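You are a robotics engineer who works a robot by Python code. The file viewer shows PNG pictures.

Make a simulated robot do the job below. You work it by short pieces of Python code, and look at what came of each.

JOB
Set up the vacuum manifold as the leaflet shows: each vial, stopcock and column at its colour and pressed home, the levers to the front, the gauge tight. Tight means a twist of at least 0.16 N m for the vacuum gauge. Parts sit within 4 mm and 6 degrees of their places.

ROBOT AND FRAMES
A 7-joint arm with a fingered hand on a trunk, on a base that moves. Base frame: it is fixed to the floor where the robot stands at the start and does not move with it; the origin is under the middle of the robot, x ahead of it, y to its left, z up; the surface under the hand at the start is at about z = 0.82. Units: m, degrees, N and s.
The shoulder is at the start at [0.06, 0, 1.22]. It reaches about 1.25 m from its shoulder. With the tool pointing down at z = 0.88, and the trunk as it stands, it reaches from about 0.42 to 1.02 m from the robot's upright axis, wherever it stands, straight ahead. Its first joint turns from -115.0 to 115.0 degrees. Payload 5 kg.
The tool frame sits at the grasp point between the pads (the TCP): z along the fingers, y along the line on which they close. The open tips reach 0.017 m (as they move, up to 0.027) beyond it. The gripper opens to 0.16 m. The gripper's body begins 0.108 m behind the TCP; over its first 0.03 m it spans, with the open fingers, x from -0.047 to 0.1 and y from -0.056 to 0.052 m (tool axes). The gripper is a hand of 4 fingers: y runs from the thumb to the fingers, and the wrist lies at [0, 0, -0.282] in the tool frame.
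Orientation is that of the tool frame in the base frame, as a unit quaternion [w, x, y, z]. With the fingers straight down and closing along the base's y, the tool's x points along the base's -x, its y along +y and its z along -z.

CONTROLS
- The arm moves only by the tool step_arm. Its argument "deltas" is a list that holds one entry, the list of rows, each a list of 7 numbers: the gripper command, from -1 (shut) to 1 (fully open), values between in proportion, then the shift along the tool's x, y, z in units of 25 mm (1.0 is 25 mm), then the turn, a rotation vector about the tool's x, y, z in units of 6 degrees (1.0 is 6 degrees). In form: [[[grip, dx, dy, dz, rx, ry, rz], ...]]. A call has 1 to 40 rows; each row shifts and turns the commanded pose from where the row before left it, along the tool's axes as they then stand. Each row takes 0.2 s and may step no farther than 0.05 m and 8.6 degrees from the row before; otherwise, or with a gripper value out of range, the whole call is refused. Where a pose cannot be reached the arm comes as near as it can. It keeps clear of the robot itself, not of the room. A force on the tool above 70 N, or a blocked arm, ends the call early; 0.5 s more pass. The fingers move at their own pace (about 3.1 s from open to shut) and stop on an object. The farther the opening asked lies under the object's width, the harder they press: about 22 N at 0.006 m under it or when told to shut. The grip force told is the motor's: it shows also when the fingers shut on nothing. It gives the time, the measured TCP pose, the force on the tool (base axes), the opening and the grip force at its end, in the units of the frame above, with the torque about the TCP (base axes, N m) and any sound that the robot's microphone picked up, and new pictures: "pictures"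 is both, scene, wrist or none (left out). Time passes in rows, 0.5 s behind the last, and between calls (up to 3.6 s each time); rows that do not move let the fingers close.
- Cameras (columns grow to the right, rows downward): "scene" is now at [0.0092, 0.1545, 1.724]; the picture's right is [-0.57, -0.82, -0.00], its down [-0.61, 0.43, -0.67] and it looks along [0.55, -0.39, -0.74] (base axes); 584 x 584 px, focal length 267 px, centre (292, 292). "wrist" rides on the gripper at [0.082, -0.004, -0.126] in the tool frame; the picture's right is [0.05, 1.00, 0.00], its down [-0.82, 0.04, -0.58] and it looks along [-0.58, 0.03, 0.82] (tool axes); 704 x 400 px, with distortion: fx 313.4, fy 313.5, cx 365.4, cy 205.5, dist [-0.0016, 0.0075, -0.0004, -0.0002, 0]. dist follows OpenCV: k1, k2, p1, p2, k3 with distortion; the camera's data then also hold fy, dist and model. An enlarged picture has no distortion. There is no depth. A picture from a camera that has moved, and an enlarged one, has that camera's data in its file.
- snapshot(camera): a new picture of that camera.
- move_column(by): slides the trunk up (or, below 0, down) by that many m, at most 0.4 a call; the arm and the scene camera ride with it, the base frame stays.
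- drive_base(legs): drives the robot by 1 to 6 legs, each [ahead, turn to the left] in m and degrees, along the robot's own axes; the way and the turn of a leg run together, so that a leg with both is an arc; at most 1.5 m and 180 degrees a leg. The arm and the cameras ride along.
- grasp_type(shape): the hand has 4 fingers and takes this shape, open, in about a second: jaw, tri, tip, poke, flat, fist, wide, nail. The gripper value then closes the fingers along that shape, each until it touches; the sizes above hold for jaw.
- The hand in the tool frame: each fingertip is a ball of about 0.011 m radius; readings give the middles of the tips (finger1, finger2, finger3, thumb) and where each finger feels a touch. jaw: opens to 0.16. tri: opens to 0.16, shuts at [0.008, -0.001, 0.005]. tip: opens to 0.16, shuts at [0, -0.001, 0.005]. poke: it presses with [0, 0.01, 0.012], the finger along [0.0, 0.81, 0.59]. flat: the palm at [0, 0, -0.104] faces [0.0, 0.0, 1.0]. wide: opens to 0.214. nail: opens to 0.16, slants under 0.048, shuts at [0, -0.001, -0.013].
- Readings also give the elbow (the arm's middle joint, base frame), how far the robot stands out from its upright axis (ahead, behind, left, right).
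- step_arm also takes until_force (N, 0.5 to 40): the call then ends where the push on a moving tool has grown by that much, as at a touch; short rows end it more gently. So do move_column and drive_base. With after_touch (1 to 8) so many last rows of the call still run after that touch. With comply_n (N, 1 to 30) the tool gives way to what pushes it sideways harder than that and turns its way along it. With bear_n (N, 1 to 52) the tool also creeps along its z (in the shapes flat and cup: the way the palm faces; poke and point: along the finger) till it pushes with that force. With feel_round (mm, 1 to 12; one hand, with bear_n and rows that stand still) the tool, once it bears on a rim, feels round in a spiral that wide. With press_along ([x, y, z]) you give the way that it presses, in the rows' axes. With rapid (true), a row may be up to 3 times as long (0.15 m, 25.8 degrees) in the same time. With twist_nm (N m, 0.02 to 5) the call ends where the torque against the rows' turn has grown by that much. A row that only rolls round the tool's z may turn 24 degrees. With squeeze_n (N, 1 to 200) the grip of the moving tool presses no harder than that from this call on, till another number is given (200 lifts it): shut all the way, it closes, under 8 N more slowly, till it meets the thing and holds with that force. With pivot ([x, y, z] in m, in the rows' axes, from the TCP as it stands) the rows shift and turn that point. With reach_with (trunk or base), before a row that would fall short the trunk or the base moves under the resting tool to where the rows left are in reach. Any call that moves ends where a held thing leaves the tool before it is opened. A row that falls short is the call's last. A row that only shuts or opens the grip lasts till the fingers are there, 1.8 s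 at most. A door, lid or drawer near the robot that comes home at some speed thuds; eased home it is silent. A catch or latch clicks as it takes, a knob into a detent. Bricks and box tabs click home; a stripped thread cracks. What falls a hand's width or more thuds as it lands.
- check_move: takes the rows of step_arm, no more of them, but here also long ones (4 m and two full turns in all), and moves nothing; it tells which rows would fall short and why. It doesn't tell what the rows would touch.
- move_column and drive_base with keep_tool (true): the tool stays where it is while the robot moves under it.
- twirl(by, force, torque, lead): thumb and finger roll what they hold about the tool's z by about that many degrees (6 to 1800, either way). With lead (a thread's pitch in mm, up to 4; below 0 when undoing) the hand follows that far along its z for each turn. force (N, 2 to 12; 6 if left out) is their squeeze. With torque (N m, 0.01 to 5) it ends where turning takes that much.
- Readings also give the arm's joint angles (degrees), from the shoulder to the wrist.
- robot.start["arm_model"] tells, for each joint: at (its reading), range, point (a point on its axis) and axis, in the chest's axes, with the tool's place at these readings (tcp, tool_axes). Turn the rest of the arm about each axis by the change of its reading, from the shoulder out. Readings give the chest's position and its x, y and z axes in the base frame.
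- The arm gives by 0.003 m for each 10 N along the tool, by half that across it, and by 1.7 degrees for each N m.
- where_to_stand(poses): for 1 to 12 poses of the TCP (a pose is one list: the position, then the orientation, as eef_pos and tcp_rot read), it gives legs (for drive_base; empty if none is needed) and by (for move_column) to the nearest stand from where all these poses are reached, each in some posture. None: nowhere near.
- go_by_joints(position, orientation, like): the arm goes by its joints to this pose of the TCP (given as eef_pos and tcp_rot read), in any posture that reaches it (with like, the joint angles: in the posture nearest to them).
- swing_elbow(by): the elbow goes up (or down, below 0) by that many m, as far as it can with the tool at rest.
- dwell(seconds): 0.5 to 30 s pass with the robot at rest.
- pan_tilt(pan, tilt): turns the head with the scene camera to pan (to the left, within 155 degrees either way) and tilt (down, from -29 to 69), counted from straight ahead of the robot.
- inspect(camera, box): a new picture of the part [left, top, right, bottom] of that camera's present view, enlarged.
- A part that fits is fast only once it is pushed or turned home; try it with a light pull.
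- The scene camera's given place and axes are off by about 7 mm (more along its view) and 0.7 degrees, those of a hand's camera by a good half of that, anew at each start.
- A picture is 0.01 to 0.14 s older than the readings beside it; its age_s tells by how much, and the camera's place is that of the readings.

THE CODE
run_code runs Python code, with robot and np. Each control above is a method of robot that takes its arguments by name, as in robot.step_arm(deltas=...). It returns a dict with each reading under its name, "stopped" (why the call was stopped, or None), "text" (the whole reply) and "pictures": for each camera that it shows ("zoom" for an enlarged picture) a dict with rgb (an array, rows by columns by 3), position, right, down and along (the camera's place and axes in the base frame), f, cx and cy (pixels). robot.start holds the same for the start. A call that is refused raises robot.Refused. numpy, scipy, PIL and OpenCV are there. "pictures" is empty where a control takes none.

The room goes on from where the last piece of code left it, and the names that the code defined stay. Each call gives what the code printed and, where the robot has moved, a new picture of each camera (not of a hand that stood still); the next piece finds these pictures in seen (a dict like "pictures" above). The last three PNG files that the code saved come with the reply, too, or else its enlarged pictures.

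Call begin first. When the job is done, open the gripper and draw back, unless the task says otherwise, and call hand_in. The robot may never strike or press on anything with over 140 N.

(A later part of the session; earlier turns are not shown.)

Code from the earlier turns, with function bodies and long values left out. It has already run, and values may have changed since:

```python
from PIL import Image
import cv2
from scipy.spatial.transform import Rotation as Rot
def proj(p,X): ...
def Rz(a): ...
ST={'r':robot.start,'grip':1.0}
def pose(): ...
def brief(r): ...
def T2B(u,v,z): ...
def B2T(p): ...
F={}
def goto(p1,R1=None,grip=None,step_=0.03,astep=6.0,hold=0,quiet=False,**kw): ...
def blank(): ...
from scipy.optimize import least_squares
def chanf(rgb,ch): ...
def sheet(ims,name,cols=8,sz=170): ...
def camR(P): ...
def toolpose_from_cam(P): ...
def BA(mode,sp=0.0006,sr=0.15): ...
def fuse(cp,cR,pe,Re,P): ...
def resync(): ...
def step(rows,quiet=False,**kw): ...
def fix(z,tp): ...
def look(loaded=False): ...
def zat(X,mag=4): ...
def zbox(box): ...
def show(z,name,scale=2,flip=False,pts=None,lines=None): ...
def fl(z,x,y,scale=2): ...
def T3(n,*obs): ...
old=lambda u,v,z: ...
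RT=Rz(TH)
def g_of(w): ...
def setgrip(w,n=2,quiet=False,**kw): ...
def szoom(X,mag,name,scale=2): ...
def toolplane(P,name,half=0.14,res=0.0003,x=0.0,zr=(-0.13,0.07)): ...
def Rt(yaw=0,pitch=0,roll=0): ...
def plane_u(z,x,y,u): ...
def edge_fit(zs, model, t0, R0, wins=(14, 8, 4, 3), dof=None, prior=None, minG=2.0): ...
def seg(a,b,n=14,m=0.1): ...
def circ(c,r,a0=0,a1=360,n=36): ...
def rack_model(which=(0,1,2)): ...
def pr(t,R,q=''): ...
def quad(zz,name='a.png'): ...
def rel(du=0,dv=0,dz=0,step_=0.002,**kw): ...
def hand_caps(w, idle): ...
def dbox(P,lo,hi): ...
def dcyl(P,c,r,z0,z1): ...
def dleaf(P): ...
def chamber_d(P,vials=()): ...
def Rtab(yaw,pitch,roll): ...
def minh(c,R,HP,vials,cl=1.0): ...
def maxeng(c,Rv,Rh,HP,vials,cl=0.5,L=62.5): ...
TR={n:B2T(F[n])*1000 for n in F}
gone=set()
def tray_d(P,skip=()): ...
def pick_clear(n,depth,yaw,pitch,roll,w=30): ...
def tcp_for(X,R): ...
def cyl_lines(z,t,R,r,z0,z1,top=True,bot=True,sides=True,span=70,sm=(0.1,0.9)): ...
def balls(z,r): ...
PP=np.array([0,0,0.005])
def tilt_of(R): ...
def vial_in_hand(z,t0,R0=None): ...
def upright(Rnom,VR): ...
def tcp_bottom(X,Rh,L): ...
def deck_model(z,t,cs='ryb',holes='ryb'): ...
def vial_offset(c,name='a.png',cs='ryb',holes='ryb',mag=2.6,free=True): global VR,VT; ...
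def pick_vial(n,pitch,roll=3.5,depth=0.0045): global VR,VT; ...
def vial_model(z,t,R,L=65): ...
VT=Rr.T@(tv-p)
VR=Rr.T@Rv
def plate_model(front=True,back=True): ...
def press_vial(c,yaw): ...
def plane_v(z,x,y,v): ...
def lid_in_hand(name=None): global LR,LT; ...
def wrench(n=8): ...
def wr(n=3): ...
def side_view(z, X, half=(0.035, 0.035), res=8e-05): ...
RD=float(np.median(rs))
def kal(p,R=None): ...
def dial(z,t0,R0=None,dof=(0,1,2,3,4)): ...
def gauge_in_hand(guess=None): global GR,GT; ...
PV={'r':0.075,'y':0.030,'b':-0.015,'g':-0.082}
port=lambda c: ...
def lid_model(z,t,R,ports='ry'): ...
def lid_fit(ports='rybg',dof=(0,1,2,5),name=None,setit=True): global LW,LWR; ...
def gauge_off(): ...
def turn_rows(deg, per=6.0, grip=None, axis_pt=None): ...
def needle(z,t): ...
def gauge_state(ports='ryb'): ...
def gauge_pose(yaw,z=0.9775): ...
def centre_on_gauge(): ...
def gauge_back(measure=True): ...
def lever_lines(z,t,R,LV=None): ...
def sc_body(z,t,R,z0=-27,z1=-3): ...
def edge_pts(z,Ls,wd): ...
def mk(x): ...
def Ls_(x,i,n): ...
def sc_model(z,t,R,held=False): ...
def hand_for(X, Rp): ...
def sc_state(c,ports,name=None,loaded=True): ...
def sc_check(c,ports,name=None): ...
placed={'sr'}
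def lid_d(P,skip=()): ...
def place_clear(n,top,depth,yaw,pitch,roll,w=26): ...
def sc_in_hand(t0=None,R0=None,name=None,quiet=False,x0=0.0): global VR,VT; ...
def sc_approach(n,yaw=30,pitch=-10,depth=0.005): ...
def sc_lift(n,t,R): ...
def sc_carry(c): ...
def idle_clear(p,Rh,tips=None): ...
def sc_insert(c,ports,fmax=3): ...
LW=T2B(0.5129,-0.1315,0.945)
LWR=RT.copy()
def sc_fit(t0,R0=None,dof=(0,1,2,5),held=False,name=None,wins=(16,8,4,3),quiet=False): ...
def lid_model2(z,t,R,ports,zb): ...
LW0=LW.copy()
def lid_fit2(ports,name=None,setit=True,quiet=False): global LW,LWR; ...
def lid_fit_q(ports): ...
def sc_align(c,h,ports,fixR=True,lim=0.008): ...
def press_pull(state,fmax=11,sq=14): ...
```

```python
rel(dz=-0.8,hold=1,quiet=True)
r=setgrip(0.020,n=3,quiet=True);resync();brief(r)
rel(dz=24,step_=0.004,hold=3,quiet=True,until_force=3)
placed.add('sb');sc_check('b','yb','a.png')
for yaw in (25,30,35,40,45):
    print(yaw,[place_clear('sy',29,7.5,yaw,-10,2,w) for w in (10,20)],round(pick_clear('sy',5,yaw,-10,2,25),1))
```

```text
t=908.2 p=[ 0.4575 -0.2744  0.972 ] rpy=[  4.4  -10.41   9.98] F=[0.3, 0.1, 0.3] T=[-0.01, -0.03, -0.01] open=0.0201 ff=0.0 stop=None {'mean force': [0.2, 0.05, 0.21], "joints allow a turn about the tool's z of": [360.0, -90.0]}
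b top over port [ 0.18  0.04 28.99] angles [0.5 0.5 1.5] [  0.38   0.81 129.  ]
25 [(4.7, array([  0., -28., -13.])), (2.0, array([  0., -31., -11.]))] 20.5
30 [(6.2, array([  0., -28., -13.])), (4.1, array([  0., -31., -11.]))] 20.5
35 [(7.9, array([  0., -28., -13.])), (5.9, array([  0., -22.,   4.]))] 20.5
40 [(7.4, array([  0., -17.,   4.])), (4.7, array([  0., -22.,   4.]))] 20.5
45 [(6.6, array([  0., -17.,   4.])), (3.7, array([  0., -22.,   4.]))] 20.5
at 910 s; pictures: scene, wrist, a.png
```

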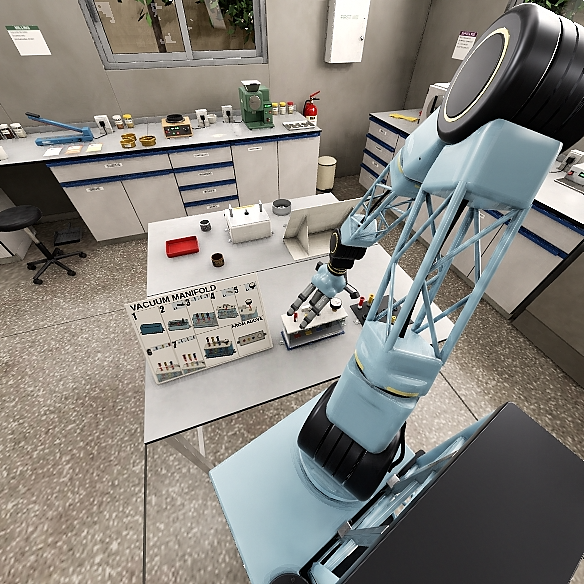

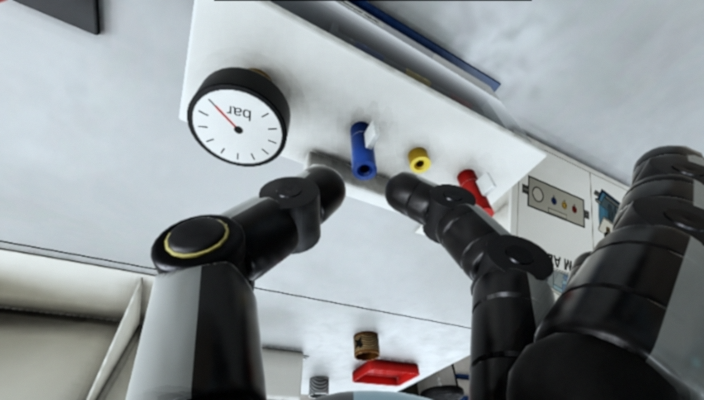

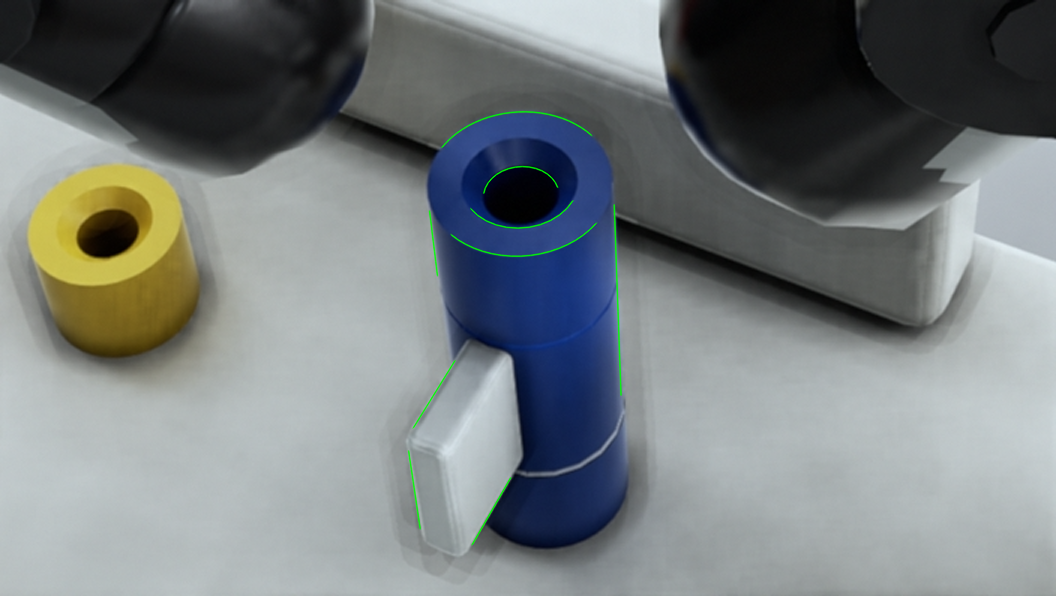

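```python
t,R=sc_approach('sy',yaw=39);sc_lift('sy',t,R)
p,Rh=hand_for(port('y')+[0,0,0.029],RT);yh=-Rot.from_matrix(Rt(0,0,0).T@Rh).as_euler('ZYX',degrees=True)[0];print('hand yaw',yh)
assert 23<yh<46
sc_carry('y')
lid_fit2('yb',name='b.png')
```

```text
sc [ 448.9 -457.3  865.1] [ 0.    0.   -0.22] (0.2408242977735615, 0.9849624060150376, 133)
sc [ 449.1 -457.6  864.4] [ 0.    0.   -0.19] (0.2353502560669281, 0.9485294117647058, 136)
err tool [-0.26 -0.52  0.44]
sc [ 449.  -457.7  864.8] [ 0.    0.   -0.19] (0.24875354722835588, 0.9635036496350365, 137)
err tool [0.19 0.54 0.17]
sc [ 449.1 -457.2  864.7] [ 0.    0.   -0.17] (0.23485337757842492, 0.9485294117647058, 136)
err tool [-0.46 -0.15  0.05]
t=922.9 p=[ 0.3143 -0.5581  0.8642] rpy=[  1.94 -10.16  24.19] F=[0.6, -0.7, 0.2] T=[-0.01, 0.01, 0.02] open=0.011 ff=10.3 stop=None {'mean force': [-0.22, -0.01, 0.12], 'touch': [None, [0.0004, 0.0077, 0.005], None, [-0.001, -0.0057, 0.0036]], "joints allow a turn about the tool's z of": [360.0, -20.0]}
sc [ 448.5 -457.3  865.9] [-1.06 -1.1   9.81] [  0.24   0.92 131.  ]
  in tool [-1.05  0.55 -1.17] raw [-1.19  0.56 -0.97]
t=926.1 p=[ 0.3163 -0.5575  0.8858] rpy=[  1.94 -10.16  24.19] F=[-1.0, 0.1, 0.7] T=[0.0, 0.0, 0.02] open=0.011 ff=9.5 stop=None {'mean force': [-0.37, 0.08, 0.07], 'touch': [None, [0.0009, 0.0073, 0.0052], None, [-0.001, -0.0062, 0.0039]], "joints allow a turn about the tool's z of": [360.0, -20.0]}
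sc [ 449.4 -457.3  886.6] [-1.25 -0.96  9.89] [  0.17   0.97 122.  ]
  in tool [-1.08  0.55 -1.16] raw [-1.1   0.55 -1.14]
hand yaw 28.894702144274213
t=933.3 p=[ 0.4711 -0.231   1.0007] rpy=[ 3.45 -9.79 13.78] F=[0.9, 0.5, -0.4] T=[0.0, 0.01, 0.01] open=0.011 ff=9.5 stop=None {'mean force': [-0.03, -0.15, -0.43], 'touch': [None, [0.0008, 0.007, 0.0054], None, [-0.0011, -0.0055, 0.0034]], "joints allow a turn about the tool's z of": [360.0, -100.0]}
sc [ 514.7 -101.6 1002.5] [-0.4  -0.14  0.77] [  0.22   0.93 136.  ]
  in tool [-1.09  0.55 -1.24] raw [-1.84  0.59 -0.14]
lid [ 513.1 -131.7  944.9] [0.   0.   0.21] [  0.25   0.88 148.  ]
at 933 s; pictures: scene, wrist, a.png, b.png
```

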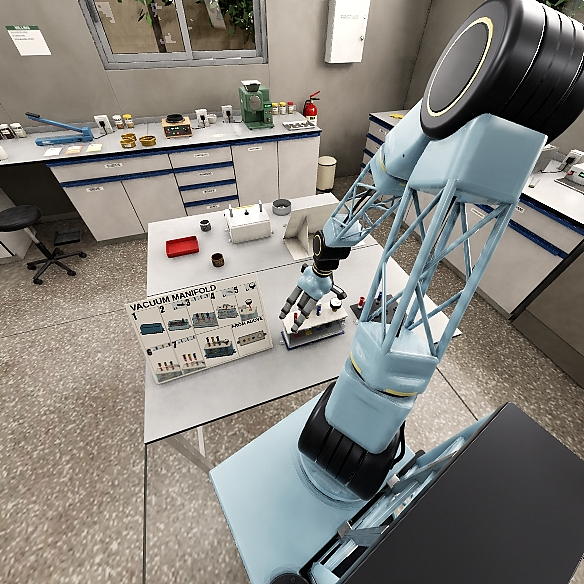

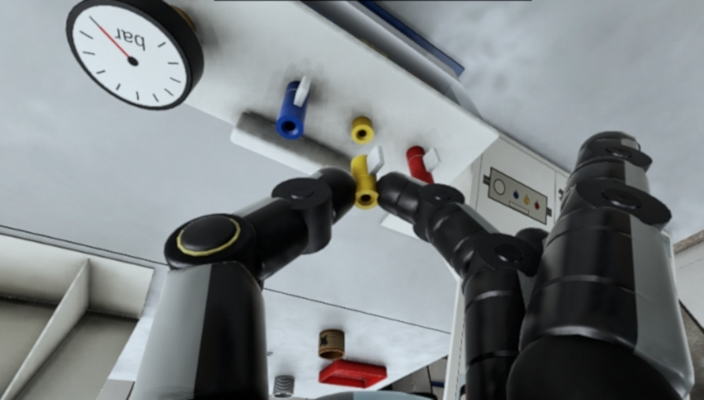

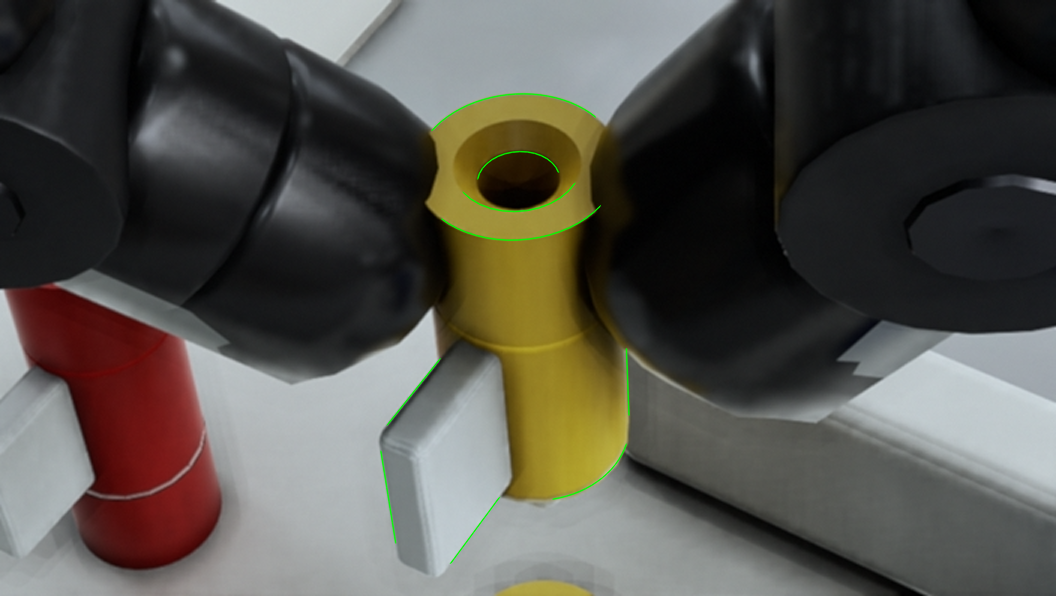

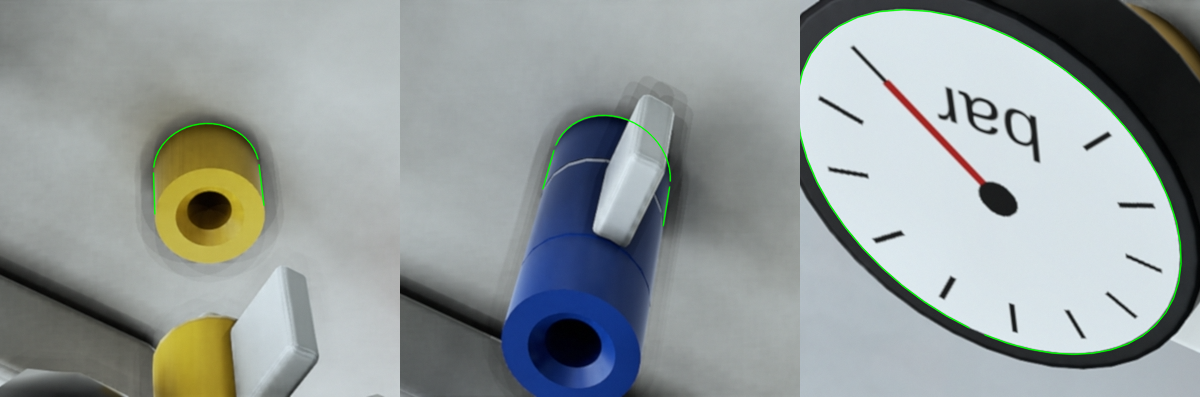

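```python
sc_align('y',0.017,'ryb')
sc_align('y',0.0115,'ryb',False,0.002)
s=sc_state('y','ryb',loaded=False);print(s)
assert np.hypot(*s[0][:2])<1.2
rel(du=-s[0][0]*0.7,dv=-s[0][1]*0.7,quiet=True)
s=sc_insert('y','ryb')
sc_state('y','ryb',name='a.png')
```

```text
sc [ 514.7 -101.6 1002.5] [-0.41 -0.12  0.74] [  0.23   0.94 137.  ]
  in tool [-1.09  0.55 -1.23] raw [-1.85  0.59 -0.12]
lid [ 513.1 -131.7  944.9] [0.   0.   0.21] [  0.25   0.87 243.  ]
  tip-port [ 1.72 -0.14 20.05]
sc [ 512.4 -101.8  991.8] [-0.14 -0.32  0.48] [  0.25   0.87 135.  ]
  in tool [-1.07  0.58 -1.27] raw [-2.09  0.63  0.23]
lid [ 512.9 -131.2  944.9] [0.   0.   0.07] [  0.47   0.75 246.  ]
  tip-port [-0.28 -0.72  9.38]
(array([-0.14,  0.73, 11.53]), array([0.1, 0.6, 0.8]), array([-1.14,  0.53, -1.18]))
0 [ 0.23 -0.1  -0.18] [-0.38 -0.37 10.22] [-0.   0.7  0.8] [-1.15  0.53 -1.17] [51.9, 39.9] None
1 [-0.23  0.02 -0.1 ] [-0.34 -0.45  8.44] [-0.   0.7  0.9] [-1.15  0.53 -1.16] [51.6, 39.4] None
2 [-0.06 -0.16 -0.51] [-0.99  0.28  6.71] [0.  0.8 0.9] [-1.15  0.54 -1.17] [49.1, 39.0] None
3 [-0.04 -0.01 -0.11] [-0.98  0.25  5.59] [0.  0.8 1. ] [-1.15  0.54 -1.16] [48.7, 38.3] None
4 [-0.13  0.13  0.16] [-0.75  0.25  4.49] [0.1 0.4 1. ] [-1.12  0.56 -1.19] [47.5, 38.2] None
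5 [ 0.01 -0.57 -0.06] [-0.67  0.44  3.28] [-1.3  1.3  0.9] [-1.26  0.61 -1.09] [46.8, 38.2] None
6 [-0.03 -0.51  0.04] [-0.42  0.29  1.04] [-1.3  1.   0.4] [-1.23  0.6  -1.12] [44.5, 36.0] None
7 [0.62 0.07 0.09] [-0.31  0.28 -0.09] [-1.1  0.9  0.3] [-1.22  0.58 -1.14] [42.9, 34.7] None
8 [-0.32 -1.51  2.03] [-0.18  0.22 -0.5 ] [-0.2  0.7  1. ] [-1.19  0.39 -1.43] [44.2, 34.7] None
9 [ 0.43 -1.    4.33] [-0.22  0.18 -0.45] [0.2 0.5 1. ] [-1.31  0.46 -2.31] [42.1, 33.1] None
at 947 s; pictures: scene, wrist, b.png, a.png
```

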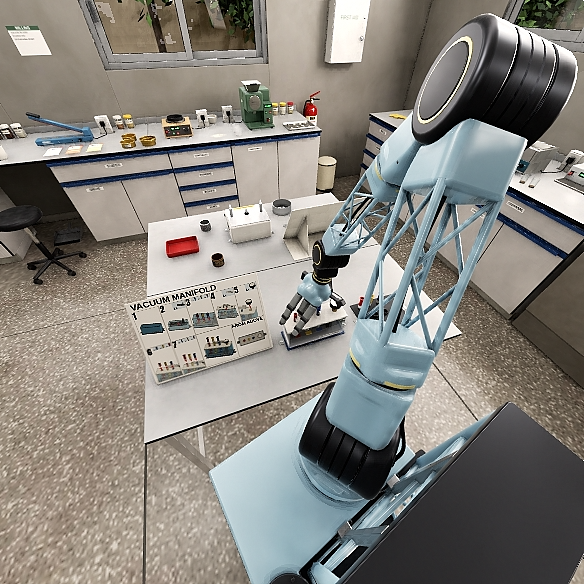

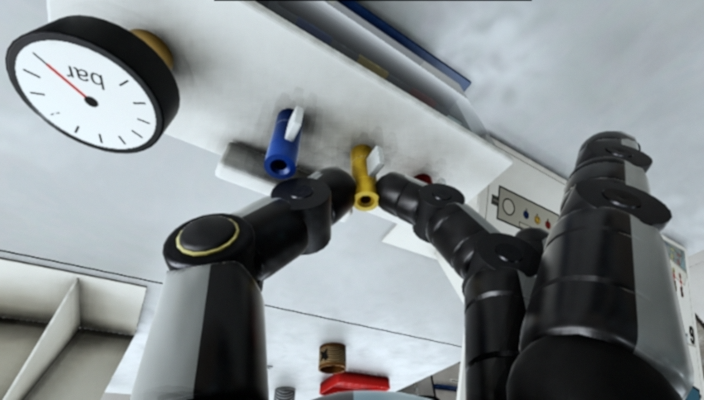

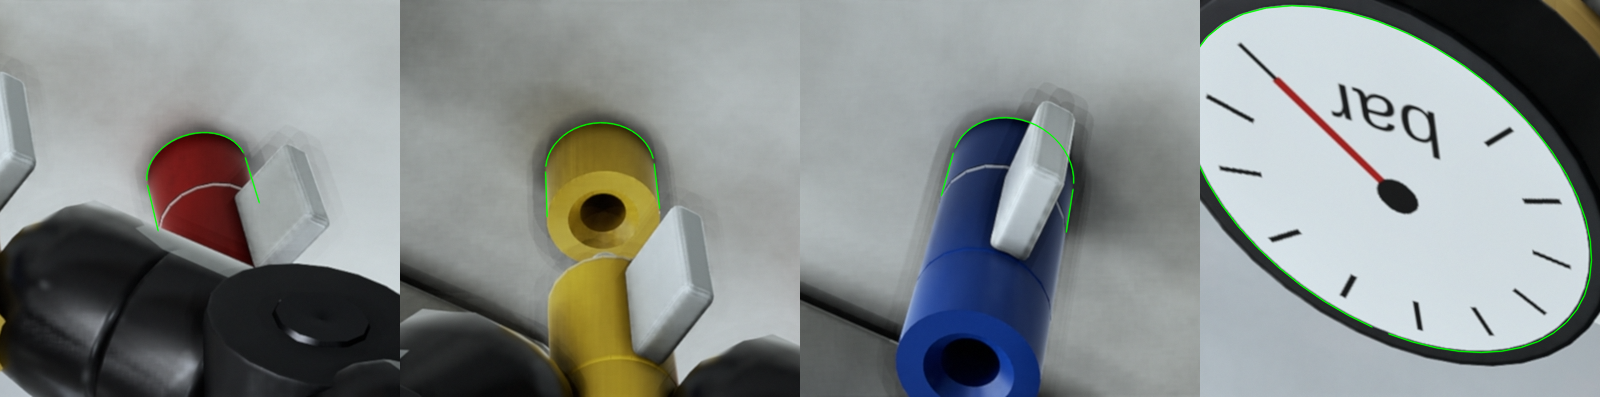

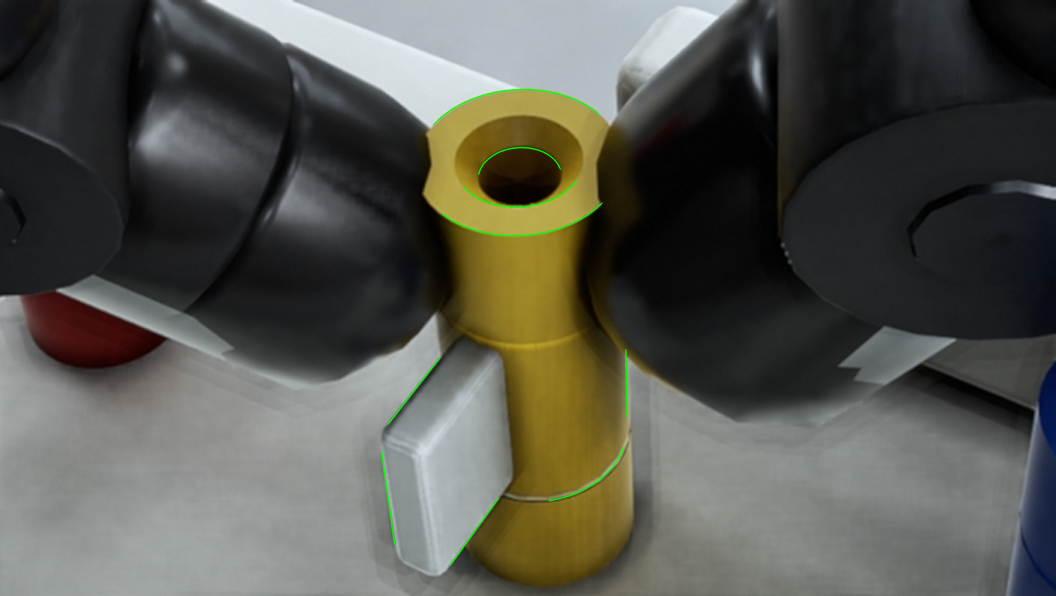

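```python
press_pull(lambda:sc_state('y','yb'))
rel(dz=-0.8,hold=1,quiet=True)
r=setgrip(0.019,n=3,quiet=True);resync();brief(r)
rel(dz=26,step_=0.004,hold=3,quiet=True,until_force=3)
placed.add('sy');sc_check('y','yb','a.png');sc_check('b','yb')
for n in ('cb','cy','cr'):
    print(n,TR[n].round(1),[(y,round(pick_clear(n,8,y,-10,2,32),1)) for y in (30,40,45,50,55)])
```

```text
[[0.0294, 0.1078, -0.0015], [-0.0002, 0.0146, 0.0062], [-0.0301, 0.0981, 0.0041], [-0.0004, -0.0154, 0.0044]] [42.3, 33.2]
pressed [-0.24  0.01 11.56] [-0.2   0.14 -0.45] [0.3 0.3 1. ] [-1.46  0.79 -3.16] [42.5, 33.1] None
pulled [-0.07  0.19 -1.5 ] [-0.35  0.07 -0.25] [0.3 0.4 1.2] [-1.13  0.48 -1.34]
pressed [ 1.46 -2.21  8.71] [-0.39  0.05 -0.2 ] [0.3 0.4 1.1] [-1.39  0.42 -2.73]
[-0.19 -2.24  1.47]
t=974.7 p=[ 0.4685 -0.2307  0.9719] rpy=[ 3.71 -9.91 13.29] F=[-0.4, -0.4, 0.5] T=[0.0, 0.02, 0.0] open=0.0191 ff=0.2 stop=None {'mean force': [0.04, -0.05, -0.05], "joints allow a turn about the tool's z of": [360.0, -100.0]}
y top over port [ 0.32  0.18 28.63] angles [-0.1  0.1  0. ] [  0.24   0.98 124.  ]
b top over port [ 0.89  0.19 27.8 ] angles [-0.2 -0.8  0.2] [  0.28   0.94 127.  ]
cb [ 559.2 -457.   894.9] [(30, np.float64(2.3)), (40, np.float64(8.5)), (45, np.float64(11.0)), (50, np.float64(13.3)), (55, np.float64(15.6))]
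cy [ 559.  -411.9  895. ] [(30, np.float64(-1.0)), (40, np.float64(4.9)), (45, np.float64(7.9)), (50, np.float64(10.8)), (55, np.float64(13.8))]
cr [ 558.9 -366.8  895. ] [(30, np.float64(-10.3)), (40, np.float64(-1.5)), (45, np.float64(4.2)), (50, np.float64(10.7)), (55, np.float64(13.7))]
at 977 s; pictures: scene, wrist, a.png
```

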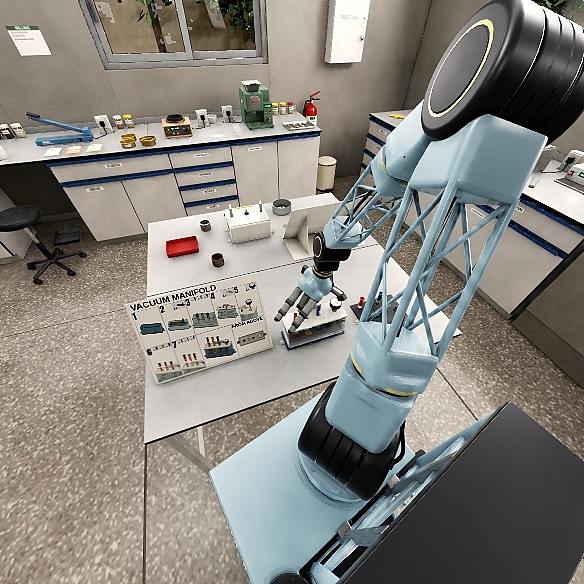

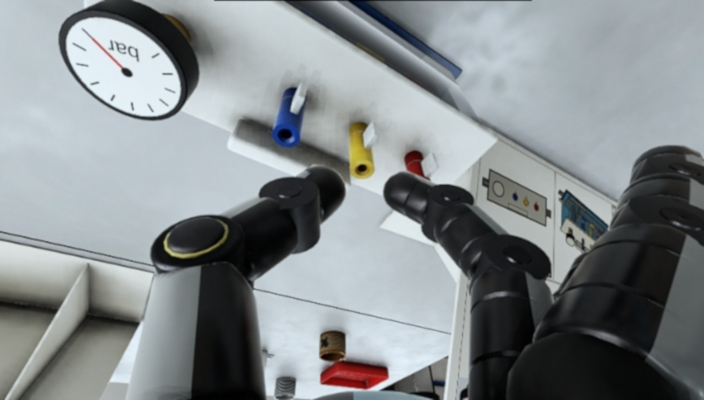

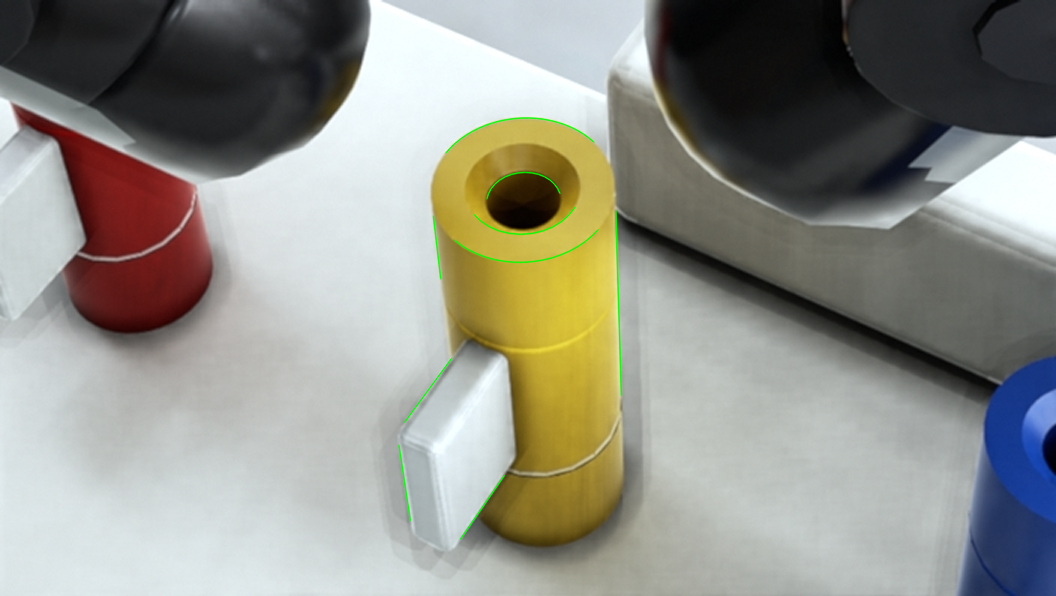

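```python
g0,p0=set(gone),set(placed)
for n in ('cb','cy','cr'):
    for pitch in (0,-10):
        print(n,pitch,[(y,round(float(pick_clear(n,12,y,pitch,2,29)),1),place_clear(n,89.5,14,y,pitch,2,29)[0]) for y in (40,45,50,55,60)])
    gone.add(n);placed.add(n)
gone,placed=g0,p0
Rp=Rt(55,-10,2)
rel(dz=(1.07-ST['cp'][2])*1000,step_=0.02,quiet=True)
goto(F['cb']*[1,1,0]+[0,0,1.07],Rp,grip=g_of(0.03),quiet=True)
r=goto(tcp_for(F['cb']+[0,0,0.025],Rp),Rp,hold=3,step_=0.02);print(r['joint angles'])
look();z=zat(F['cb']+[0,0,-0.025],4);show(z,'a.png',1.5,True)
```

```text
cb 0 [(40, 7.6, 38.4), (45, 10.5, 38.4), (50, 13.2, 38.4), (55, 15.6, 38.4), (60, 17.8, 38.4)]
cb -10 [(40, 8.7, 38.4), (45, 11.2, 38.4), (50, 13.4, 38.4), (55, 15.6, 38.4), (60, 17.8, 38.4)]
cy 0 [(40, 7.6, 6.4), (45, 10.5, 9.4), (50, 13.2, 12.4), (55, 15.6, 15.1), (60, 17.8, 17.9)]
cy -10 [(40, 8.7, 3.5), (45, 11.2, 6.7), (50, 13.4, 9.9), (55, 15.6, 13.0), (60, 17.8, 16.1)]
cr 0 [(40, -4.6, 6.3), (45, 0.7, 9.4), (50, 6.9, 12.3), (55, 13.9, 15.1), (60, 22.7, 17.8)]
cr -10 [(40, -1.5, 3.5), (45, 4.2, 6.7), (50, 10.7, 9.9), (55, 18.1, 13.0), (60, 27.5, 16.0)]
t=983.2 p=[ 0.4203 -0.5872  0.9241] rpy=[ 1.88 -9.85 40.34] F=[-0.1, -0.3, 0.4] T=[0.0, 0.01, -0.03] open=0.0297 ff=0.1 stop=None {'mean force': [0.15, -0.26, -0.43], "joints allow a turn about the tool's z of": [360.0, -20.0]}
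[90.1, 54.2, 40.9, 96.0, -32.1, 47.0, -168.2]
at 983 s; pictures: scene, wrist, a.png
```

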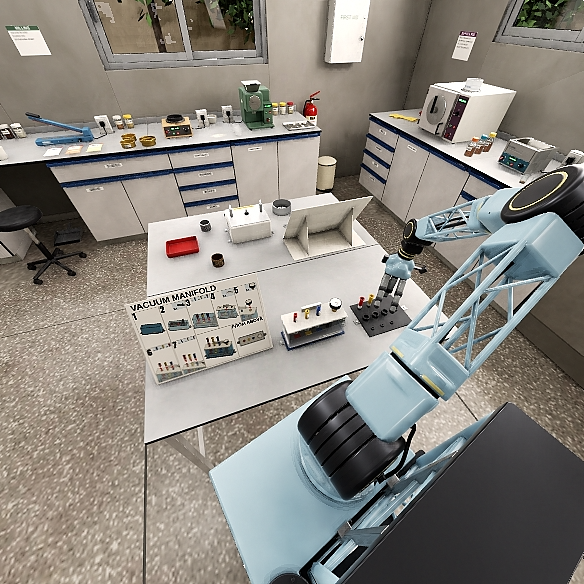

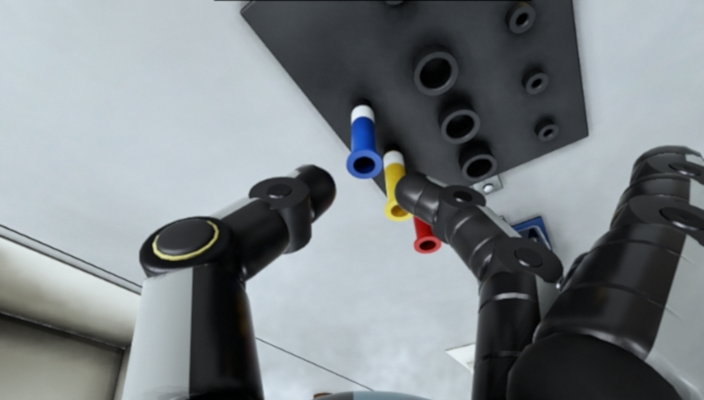

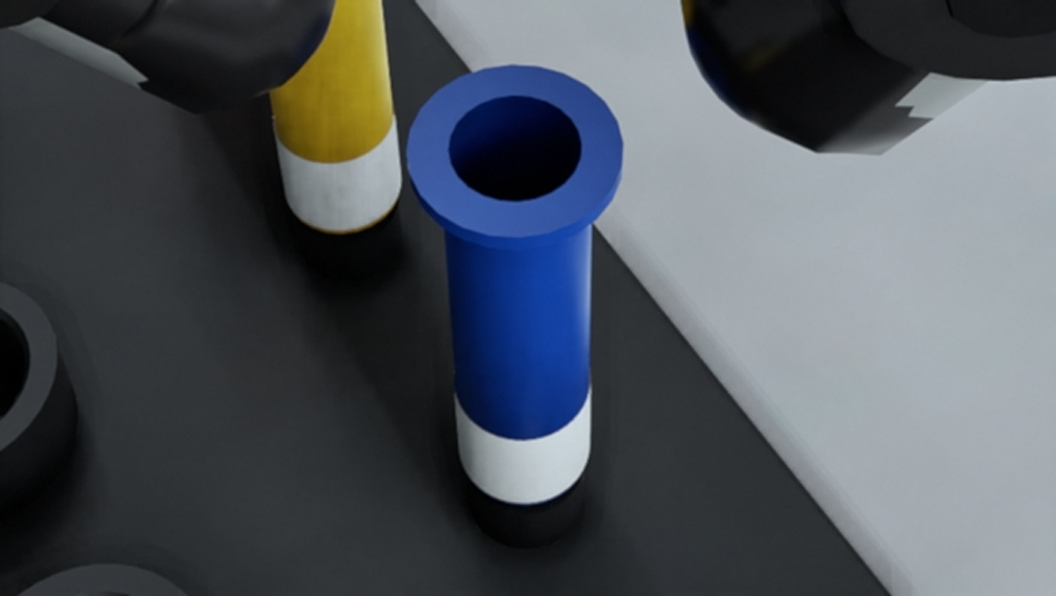

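```python
CM=dict(rf=10.2,rh=6.2,rb=7.2,rw=7.3,zw1=-42.5,zw0=-57.5)
def col_model(z,t,R,held=False,CM=None):
    C=CM or globals()['CM']
    c=R.T@(z['position']-t);az=np.degrees(np.arctan2(c[1],c[0]))
    M=[circ((0,0,0),C['rf'],az+(125 if held else 100),az+(235 if held else 260),24),circ((0,0,0),C['rh'],az+10,az+350,36)]
    M+=cyl_lines(z,t,R,C['rb'],-41,-29 if held else -14,top=False,bot=False,sm=(0,1))
    M+=cyl_lines(z,t,R,C['rw'],C['zw0']+1.5,C['zw1']-1.5,top=False,bot=False,sm=(0,1))
    M+=[circ((0,0,C['zw1']),C['rw'],az-70,az+70,24),circ((0,0,C['zw0']),C['rw'],az-70,az+70,24)]
    return M
t,R,q=edge_fit(z,col_model(z,F['cb'],RT)[:2],F['cb'],RT,wins=(14,8,4),dof=[0,1]);pr(t,R,q)
keys=list(CM);x=np.array([CM[k] for k in keys]+[0,0.])
def Ls_(x): 
    tt=t+RT@np.r_[x[6:8],0]/1000;return [tt+L@RT.T for L in col_model(z,tt,RT,CM=dict(zip(keys,x[:6])))]
for wd in (9,4,3):
    E=edge_pts(z,Ls_(x),wd)
    def f(x): return np.concatenate([((proj(z,L)-Q)*N).sum(1) for L,(Q,N) in zip(Ls_(x),E)])
    s=least_squares(f,x,loss='cauchy',f_scale=1);x=s.x;print(x.round(2),np.median(abs(s.fun)))
show(z,'a.png',1.5,True,lines=Ls_(x))
```

```text
[ 558.8 -456.1  894.9] [0. 0. 0.] (0.9329410352186261, 0.5833333333333334, 60)
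[ 10.47   6.43   7.54   7.78 -42.   -56.51  -0.11  -0.26] 0.13468620786299346
[ 10.47   6.43   7.54   7.79 -41.99 -56.5   -0.1   -0.25] 0.03402367047193537
[ 10.47   6.43   7.55   7.79 -41.98 -56.48  -0.11  -0.25] 0.028664522125900347
at 983 s; pictures: a.png
```

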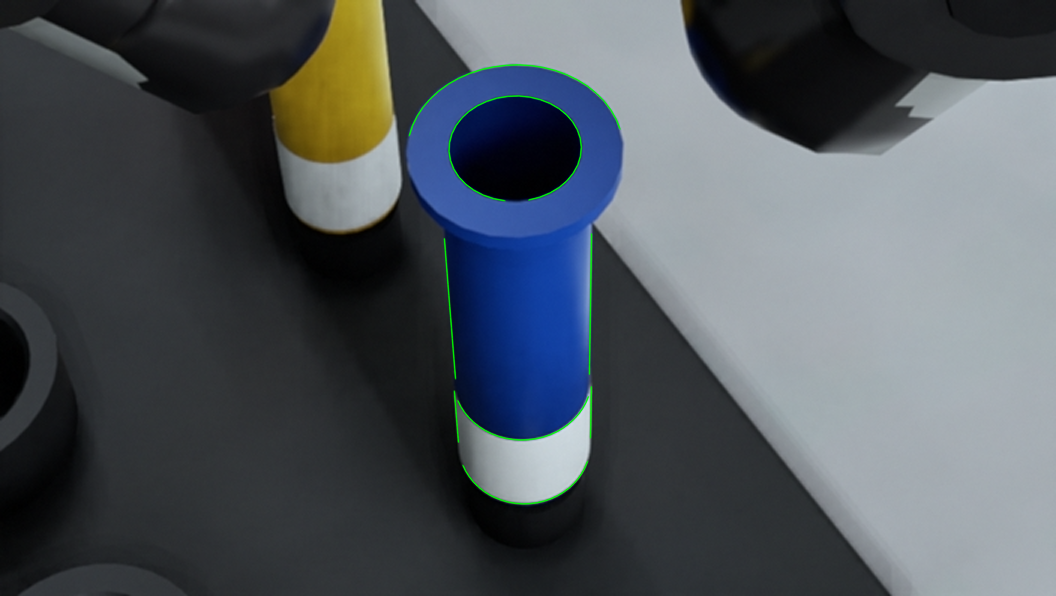

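```python
CM=dict(zip(keys,x[:6]))
def col_fit(t0,R0=None,dof=(0,1,2),held=False,name=None,quiet=False):
    R0=RT if R0 is None else R0
    z=zat(t0+R0@[0,0,-0.022],3.6);best=None
    for dz in (0,-0.002,0.002,-0.004):
        t1=t0+[0,0,dz]
        t,R,q=edge_fit(z,col_model(z,t1,R0,held),t1,R0,wins=(14,8),dof=[d for d in dof if d!=2])
        t,R,q=edge_fit(z,col_model(z,t,R,held),t,R,wins=(10,6,4,3),dof=list(dof))
        sc=q[1]*q[2]
        if best is None or sc>best[0]: best=(sc,t,R,q)
        if sc>125: break
    sc,t,R,q=best
    if not quiet: print('col',end=' ');pr(t,R,np.round(q,2))
    if name: show(z,name,1.5,True,lines=[t+L@R.T for L in col_model(z,t,R,held)])
    if sc<100: print('!! poor fit',q)
    return t,R,q
def col_in_hand(t0=None,R0=None,name=None,quiet=False,x0=0.0):
    global VT,VR
    p,Rr=ST['tp']
    if t0 is None: t0,R0=p+Rr@VT,Rr@VR
    t,R,q=col_fit(t0,R0,dof=(0,1,2,3,4),held=True,name=name,quiet=True)
    v=Rr.T@(t-p);raw=v.copy();c=Rr.T@(ST['P']['position']-p);d=v-c;VR=Rr.T@R;a=VR[:,2]
    xp=lambda v:v[0]+a[0]*(0.005-v[2])/a[2]
    VT=v;t=p+Rr@v
    if not quiet: print('col',end=' ');pr(t,R,np.round(q,2));print('  in tool',(VT*1000).round(2),'x at pinch',round(xp(v)*1000,2))
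    return t,R
def col_approach(n,yaw=55,pitch=-10,depth=0.0125):
    Rp=Rt(yaw,pitch,2)
    if np.linalg.norm((ST['cp']-F[n])[:2])>0.01:
        if ST['cp'][2]<1.09: rel(dz=(1.09-ST['cp'][2])*1000,step_=0.02,quiet=True)
        goto(F[n]*[1,1,0]+[0,0,ST['cp'][2]],Rp,grip=g_of(0.03),quiet=True)
    goto(tcp_for(F[n]+[0,0,0.022],Rp),Rp,grip=g_of(0.03),hold=3,quiet=True,step_=0.02)
    look();t,R,q=col_fit(F[n])
    assert np.linalg.norm(t-F[n])<0.003 and q[1]>0.6
    r=goto(tcp_for(t+[0,0,-depth],Rp),Rp,step_=0.005,hold=3,quiet=True,until_force=3);assert not r['stopped']
    for i in range(3):
        look();t,R,q=col_fit(t,R,name='a.png',held=True)
        p,Rr=ST['tp'];err=t+[0,0,-depth]-p-Rr@(PP+[0,0.0002,0]);print('err tool',(Rr.T@err*1000).round(2))
        assert np.linalg.norm(err)<0.003
        if np.linalg.norm(err[:2])<0.0005 or i==2: break
        goto(ST['cp']+err*[1,1,0]*0.8,hold=2,quiet=True)
    return t,R
def col_lift(n,t,R):
    r=setgrip(0.0,n=6,squeeze_n=10,quiet=True);brief(r)
    look();t,R=col_in_hand(t,R)
    r=rel(dz=6,step_=0.0015,hold=2,until_force=5,quiet=True);assert not r['stopped']
    r=rel(dz=16,step_=0.003,hold=3,until_force=5)
    look();t,R=col_in_hand(name='a.png');gone.add(n)
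t,R=col_approach('cb');col_lift('cb',t,R)
```

```text
col [ 559.3 -456.4  895.1] [0. 0. 0.] [  0.02   0.98 162.  ]
col [ 559.5 -456.7  895.2] [0. 0. 0.] [  0.01   0.98 162.  ]
err tool [-0.33 -0.33 -0.4 ]
t=989.3 p=[ 0.4222 -0.5866  0.8867] rpy=[ 1.88 -9.85 40.34] F=[0.1, -0.3, -0.2] T=[0.0, -0.03, 0.0] open=0.0109 ff=9.2 stop=None {'mean force': [0.01, 0.27, -0.13], 'touch': [None, [-0.001, 0.0069, 0.0063], None, [0.0013, -0.008, 0.0036]], "joints allow a turn about the tool's z of": [360.0, -20.0]}
col [ 559.3 -456.6  895.8] [-0.3  -0.37 -0.  ] [  0.05   0.97 162.  ]
  in tool [-2.56  0.48 -8.32] x at pinch -0.23
t=992.7 p=[ 0.4225 -0.585   0.908 ] rpy=[ 1.88 -9.85 40.34] F=[0.4, 0.0, -0.3] T=[-0.01, -0.01, 0.0] open=0.0108 ff=10.1 stop=None {'mean force': [0.34, -0.09, 0.01], 'touch': [None, [-0.0013, 0.0071, 0.0061], None, [0.0009, -0.0073, 0.004]], "joints allow a turn about the tool's z of": [360.0, -20.0]}
col [ 559.5 -455.9  917.4] [-0.26 -0.35  0.04] [  0.22   0.9  156.  ]
  in tool [-2.62  0.48 -8.25] x at pinch -0.3
at 993 s; pictures: scene, wrist, a.png
```

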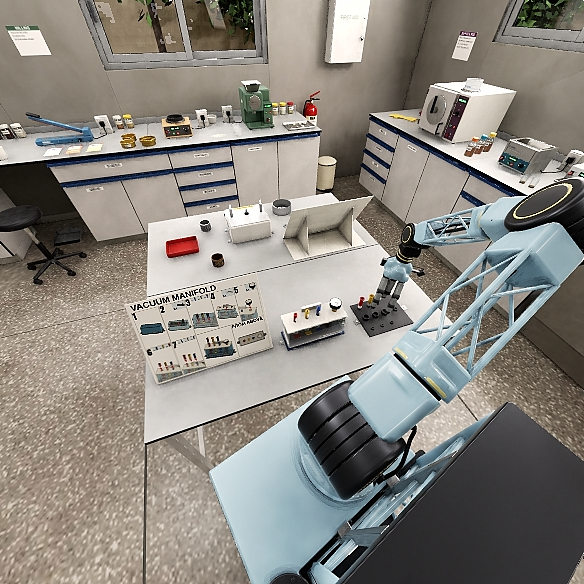

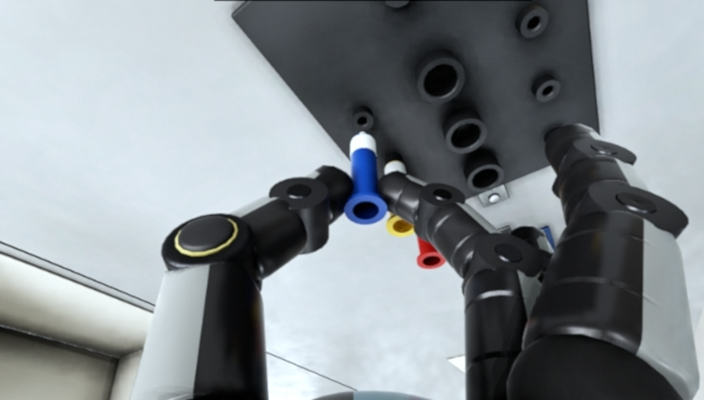

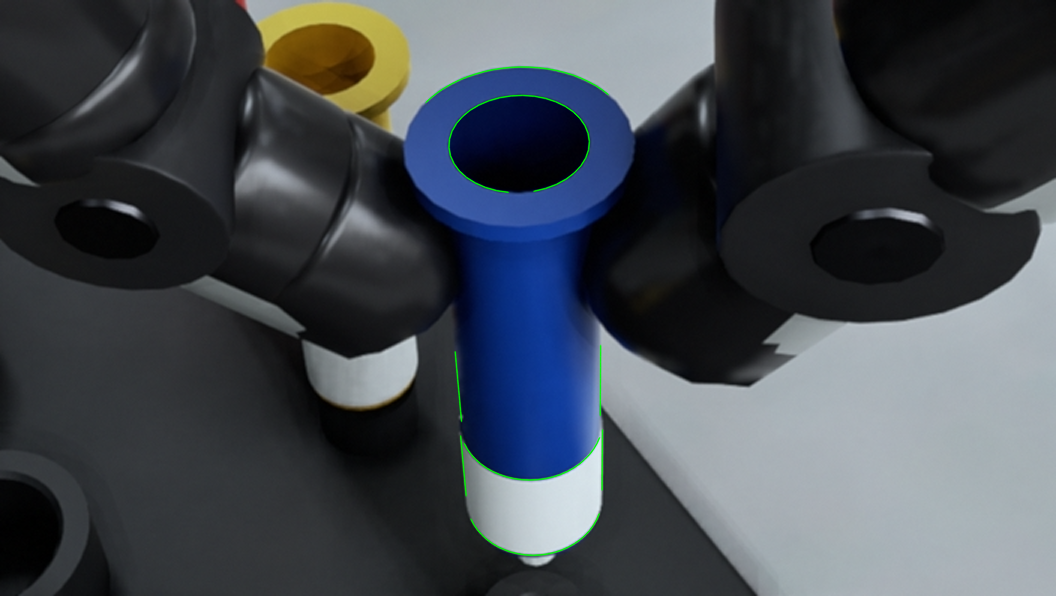

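```python
def hand_col(X,Rnom):
    Rh=upright(Rnom,VR);return X-Rh@VT,Rh
CL=0.069
def sct(c,tl=None,Rl=None):
    tl=LW if tl is None else tl;Rl=LWR if Rl is None else Rl
    return tl+Rl@[0,PV[c],0.029]
def col_carry(c,yaw=55):
    rel(dz=(1.10-ST['cp'][2])*1000,step_=0.02,quiet=True)
    p,Rh=hand_col(sct(c)+[0,0,CL+0.02],Rt(yaw,-10,2))
    goto(p*[1,1,0]+[0,0,1.10],Rh,step_=0.025,quiet=True)
    r=goto(p,Rh,step_=0.012,hold=3)
    look();t,R=col_in_hand(name='a.png');return t,R
t,R=col_carry('b')
z=zat(t+R@[0,0,-0.075],6);show(z,'a.png',1.5,True,lines=[t+circ((0,0,zz),2.2)@R.T for zz in (-67,-70)]+[sct('b')+circ((0,0,0),rr)@RT.T for rr in (4.4,7)])
lid_fit2('yb',name='b.png')
ts,Rs,q=sc_fit(sct('b'),LWR,dof=(0,1,2));print(B2T(ts-sct('b'))*1000)
```

```text
t=999.7 p=[ 0.459  -0.2745  1.0556] rpy=[  2.69 -10.12  39.8 ] F=[-0.3, -1.0, 0.0] T=[0.01, 0.02, -0.01] open=0.0108 ff=9.5 stop=None {'mean force': [0.07, -0.36, -0.68], 'touch': [None, [-0.0008, 0.0066, 0.0058], None, [0.0009, -0.0079, 0.0044]], "joints allow a turn about the tool's z of": [360.0, -70.0]}
col [ 514.5 -146.1 1063.8] [ 0.11 -0.08 -0.23] [  0.26   0.88 153.  ]
  in tool [-2.78  0.53 -8.18] x at pinch -0.46
lid [ 512.7 -130.7  943.8] [0.   0.   0.27] [  0.24   0.85 102.  ]
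sc [ 513.  -145.3  972.2] [0.   0.   1.42] (0.24557471835591127, 0.7318840579710145, 138)
[ 0.1993  0.4612 -0.5068]
at 1000 s; pictures: scene, wrist, a.png, b.png
```

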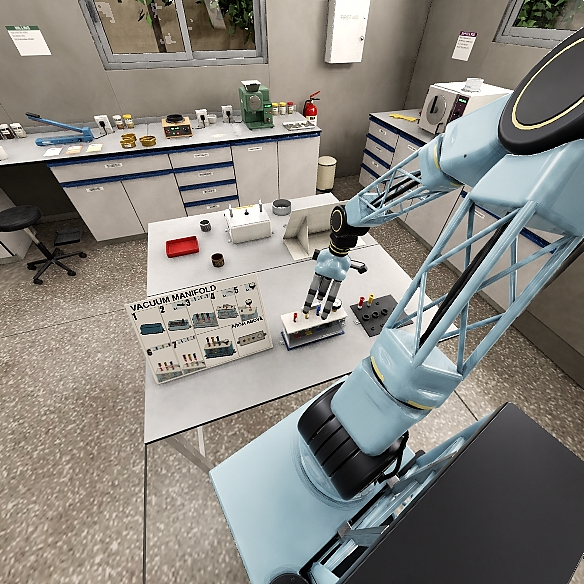

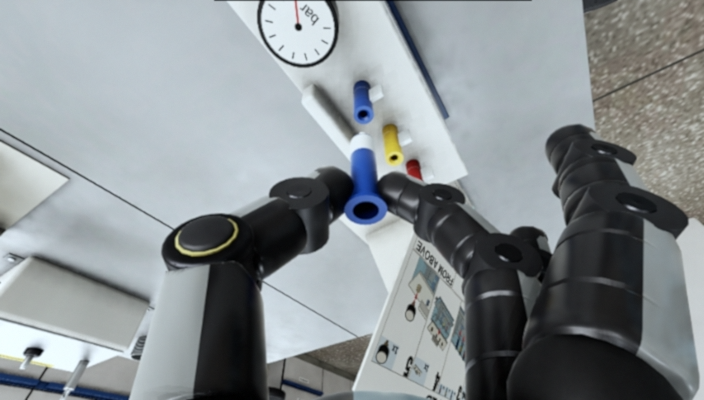

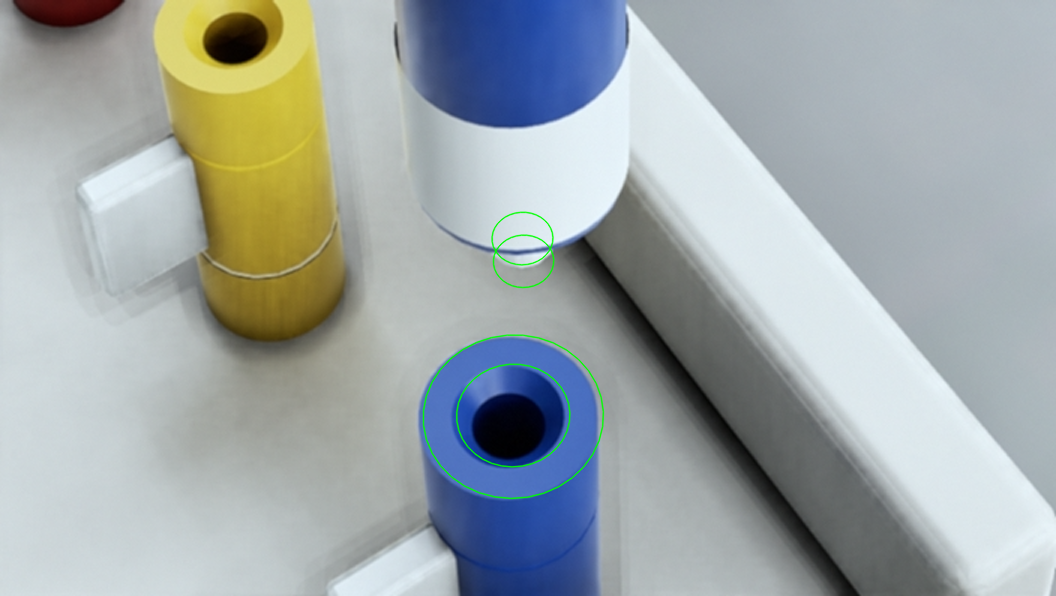

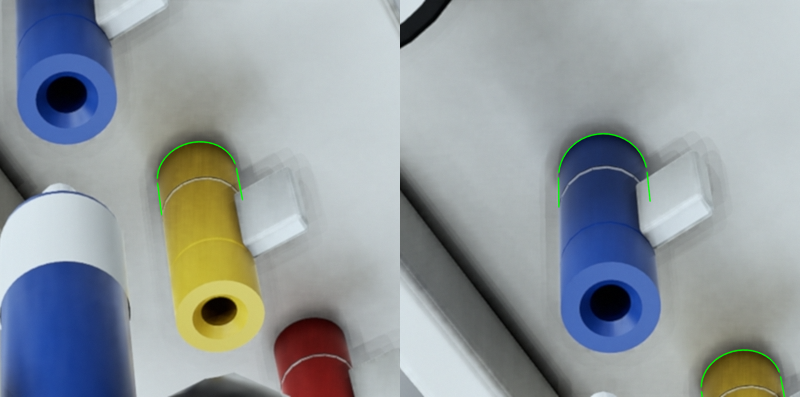

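```python
CL=0.0673
LN=T2B(0.5131,-0.1315,0.9448)
def sock_fit(c,name=None,dof=(0,1)):
    t0=LN+RT@[0,PV[c],0.029];z=zat(t0+[0,0,-0.018],6)
    d=RT.T@(z['position']-t0);az=np.degrees(np.arctan2(d[1],d[0]))
    M=cyl_lines(z,t0,RT,7,-38,-2,top=False,bot=False,sm=(0,1))+[circ((0,0,-40),7,az-20,az+75,24),circ((0,0,0),7,az-70,az+70,16)]+lever_lines(z,t0,RT)
    t,R,q=edge_fit(z,M,t0,RT,wins=(14,8,4,3),dof=list(dof))
    if name: show(z,name,1.5,True,lines=[t+L@R.T for L in M])
    assert np.linalg.norm(t-t0)<0.003 and q[1]>0.55,('sock',B2T(t-t0)*1000,q)
    return t,q
def col_state(c,name=None,loaded=True):
    look(loaded);t,R=col_in_hand(quiet=True,name=name);ts,q=sock_fit(c,name='b.png' if name else None,dof=(0,1,2) if loaded else (0,1))
    return (B2T(t+R@[0,0,-CL]-ts)*1000).round(2),tilt_of(R).round(1),(VT*1000).round(2),round(q[1],2)
def col_align(c,h,fixR=True,lim=0.006):
    look();t,R=col_in_hand();ts,q=sock_fit(c,'b.png');p,Rr=ST['tp'];tip=t+R@[0,0,-CL];print('  tip-hole',(B2T(tip-ts)*1000).round(2),np.round(q,2))
    p1,R1=hand_col(ts+[0,0,CL+h],Rr)
    if not fixR: R1=Rr;p1=p+(ts+[0,0,h]-tip)
    assert np.linalg.norm((p1-p)[:2])<lim
    goto(ST['cp']+p1-p,(R1@Rr.T)@ST['cR'],step_=0.003,hold=2,quiet=True,until_force=3)
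col_align('b',0.008);col_align('b',0.003,False,0.002)
print(col_state('b','a.png',False))
```

```text
col [ 514.5 -146.1 1063.8] [ 0.13 -0.09 -0.23] [  0.26   0.88 153.  ]
  in tool [-2.77  0.53 -8.19] x at pinch -0.46
  tip-hole [ 2.08  0.22 22.69] [ 0.26  0.74 92.  ]
col [ 513.  -146.  1048.5] [-0.14  0.06 -0.25] [  0.24   0.9  153.  ]
  in tool [-2.7   0.53 -8.28] x at pinch -0.37
  tip-hole [-0.65 -0.11  7.39] [ 0.27  0.84 93.  ]
(array([ 1.12, -1.07,  3.52]), array([-1.5,  1.4]), array([-2.74,  1.4 , -8.16]), 0.83)
at 1002 s; pictures: scene, wrist, a.png, b.png
```

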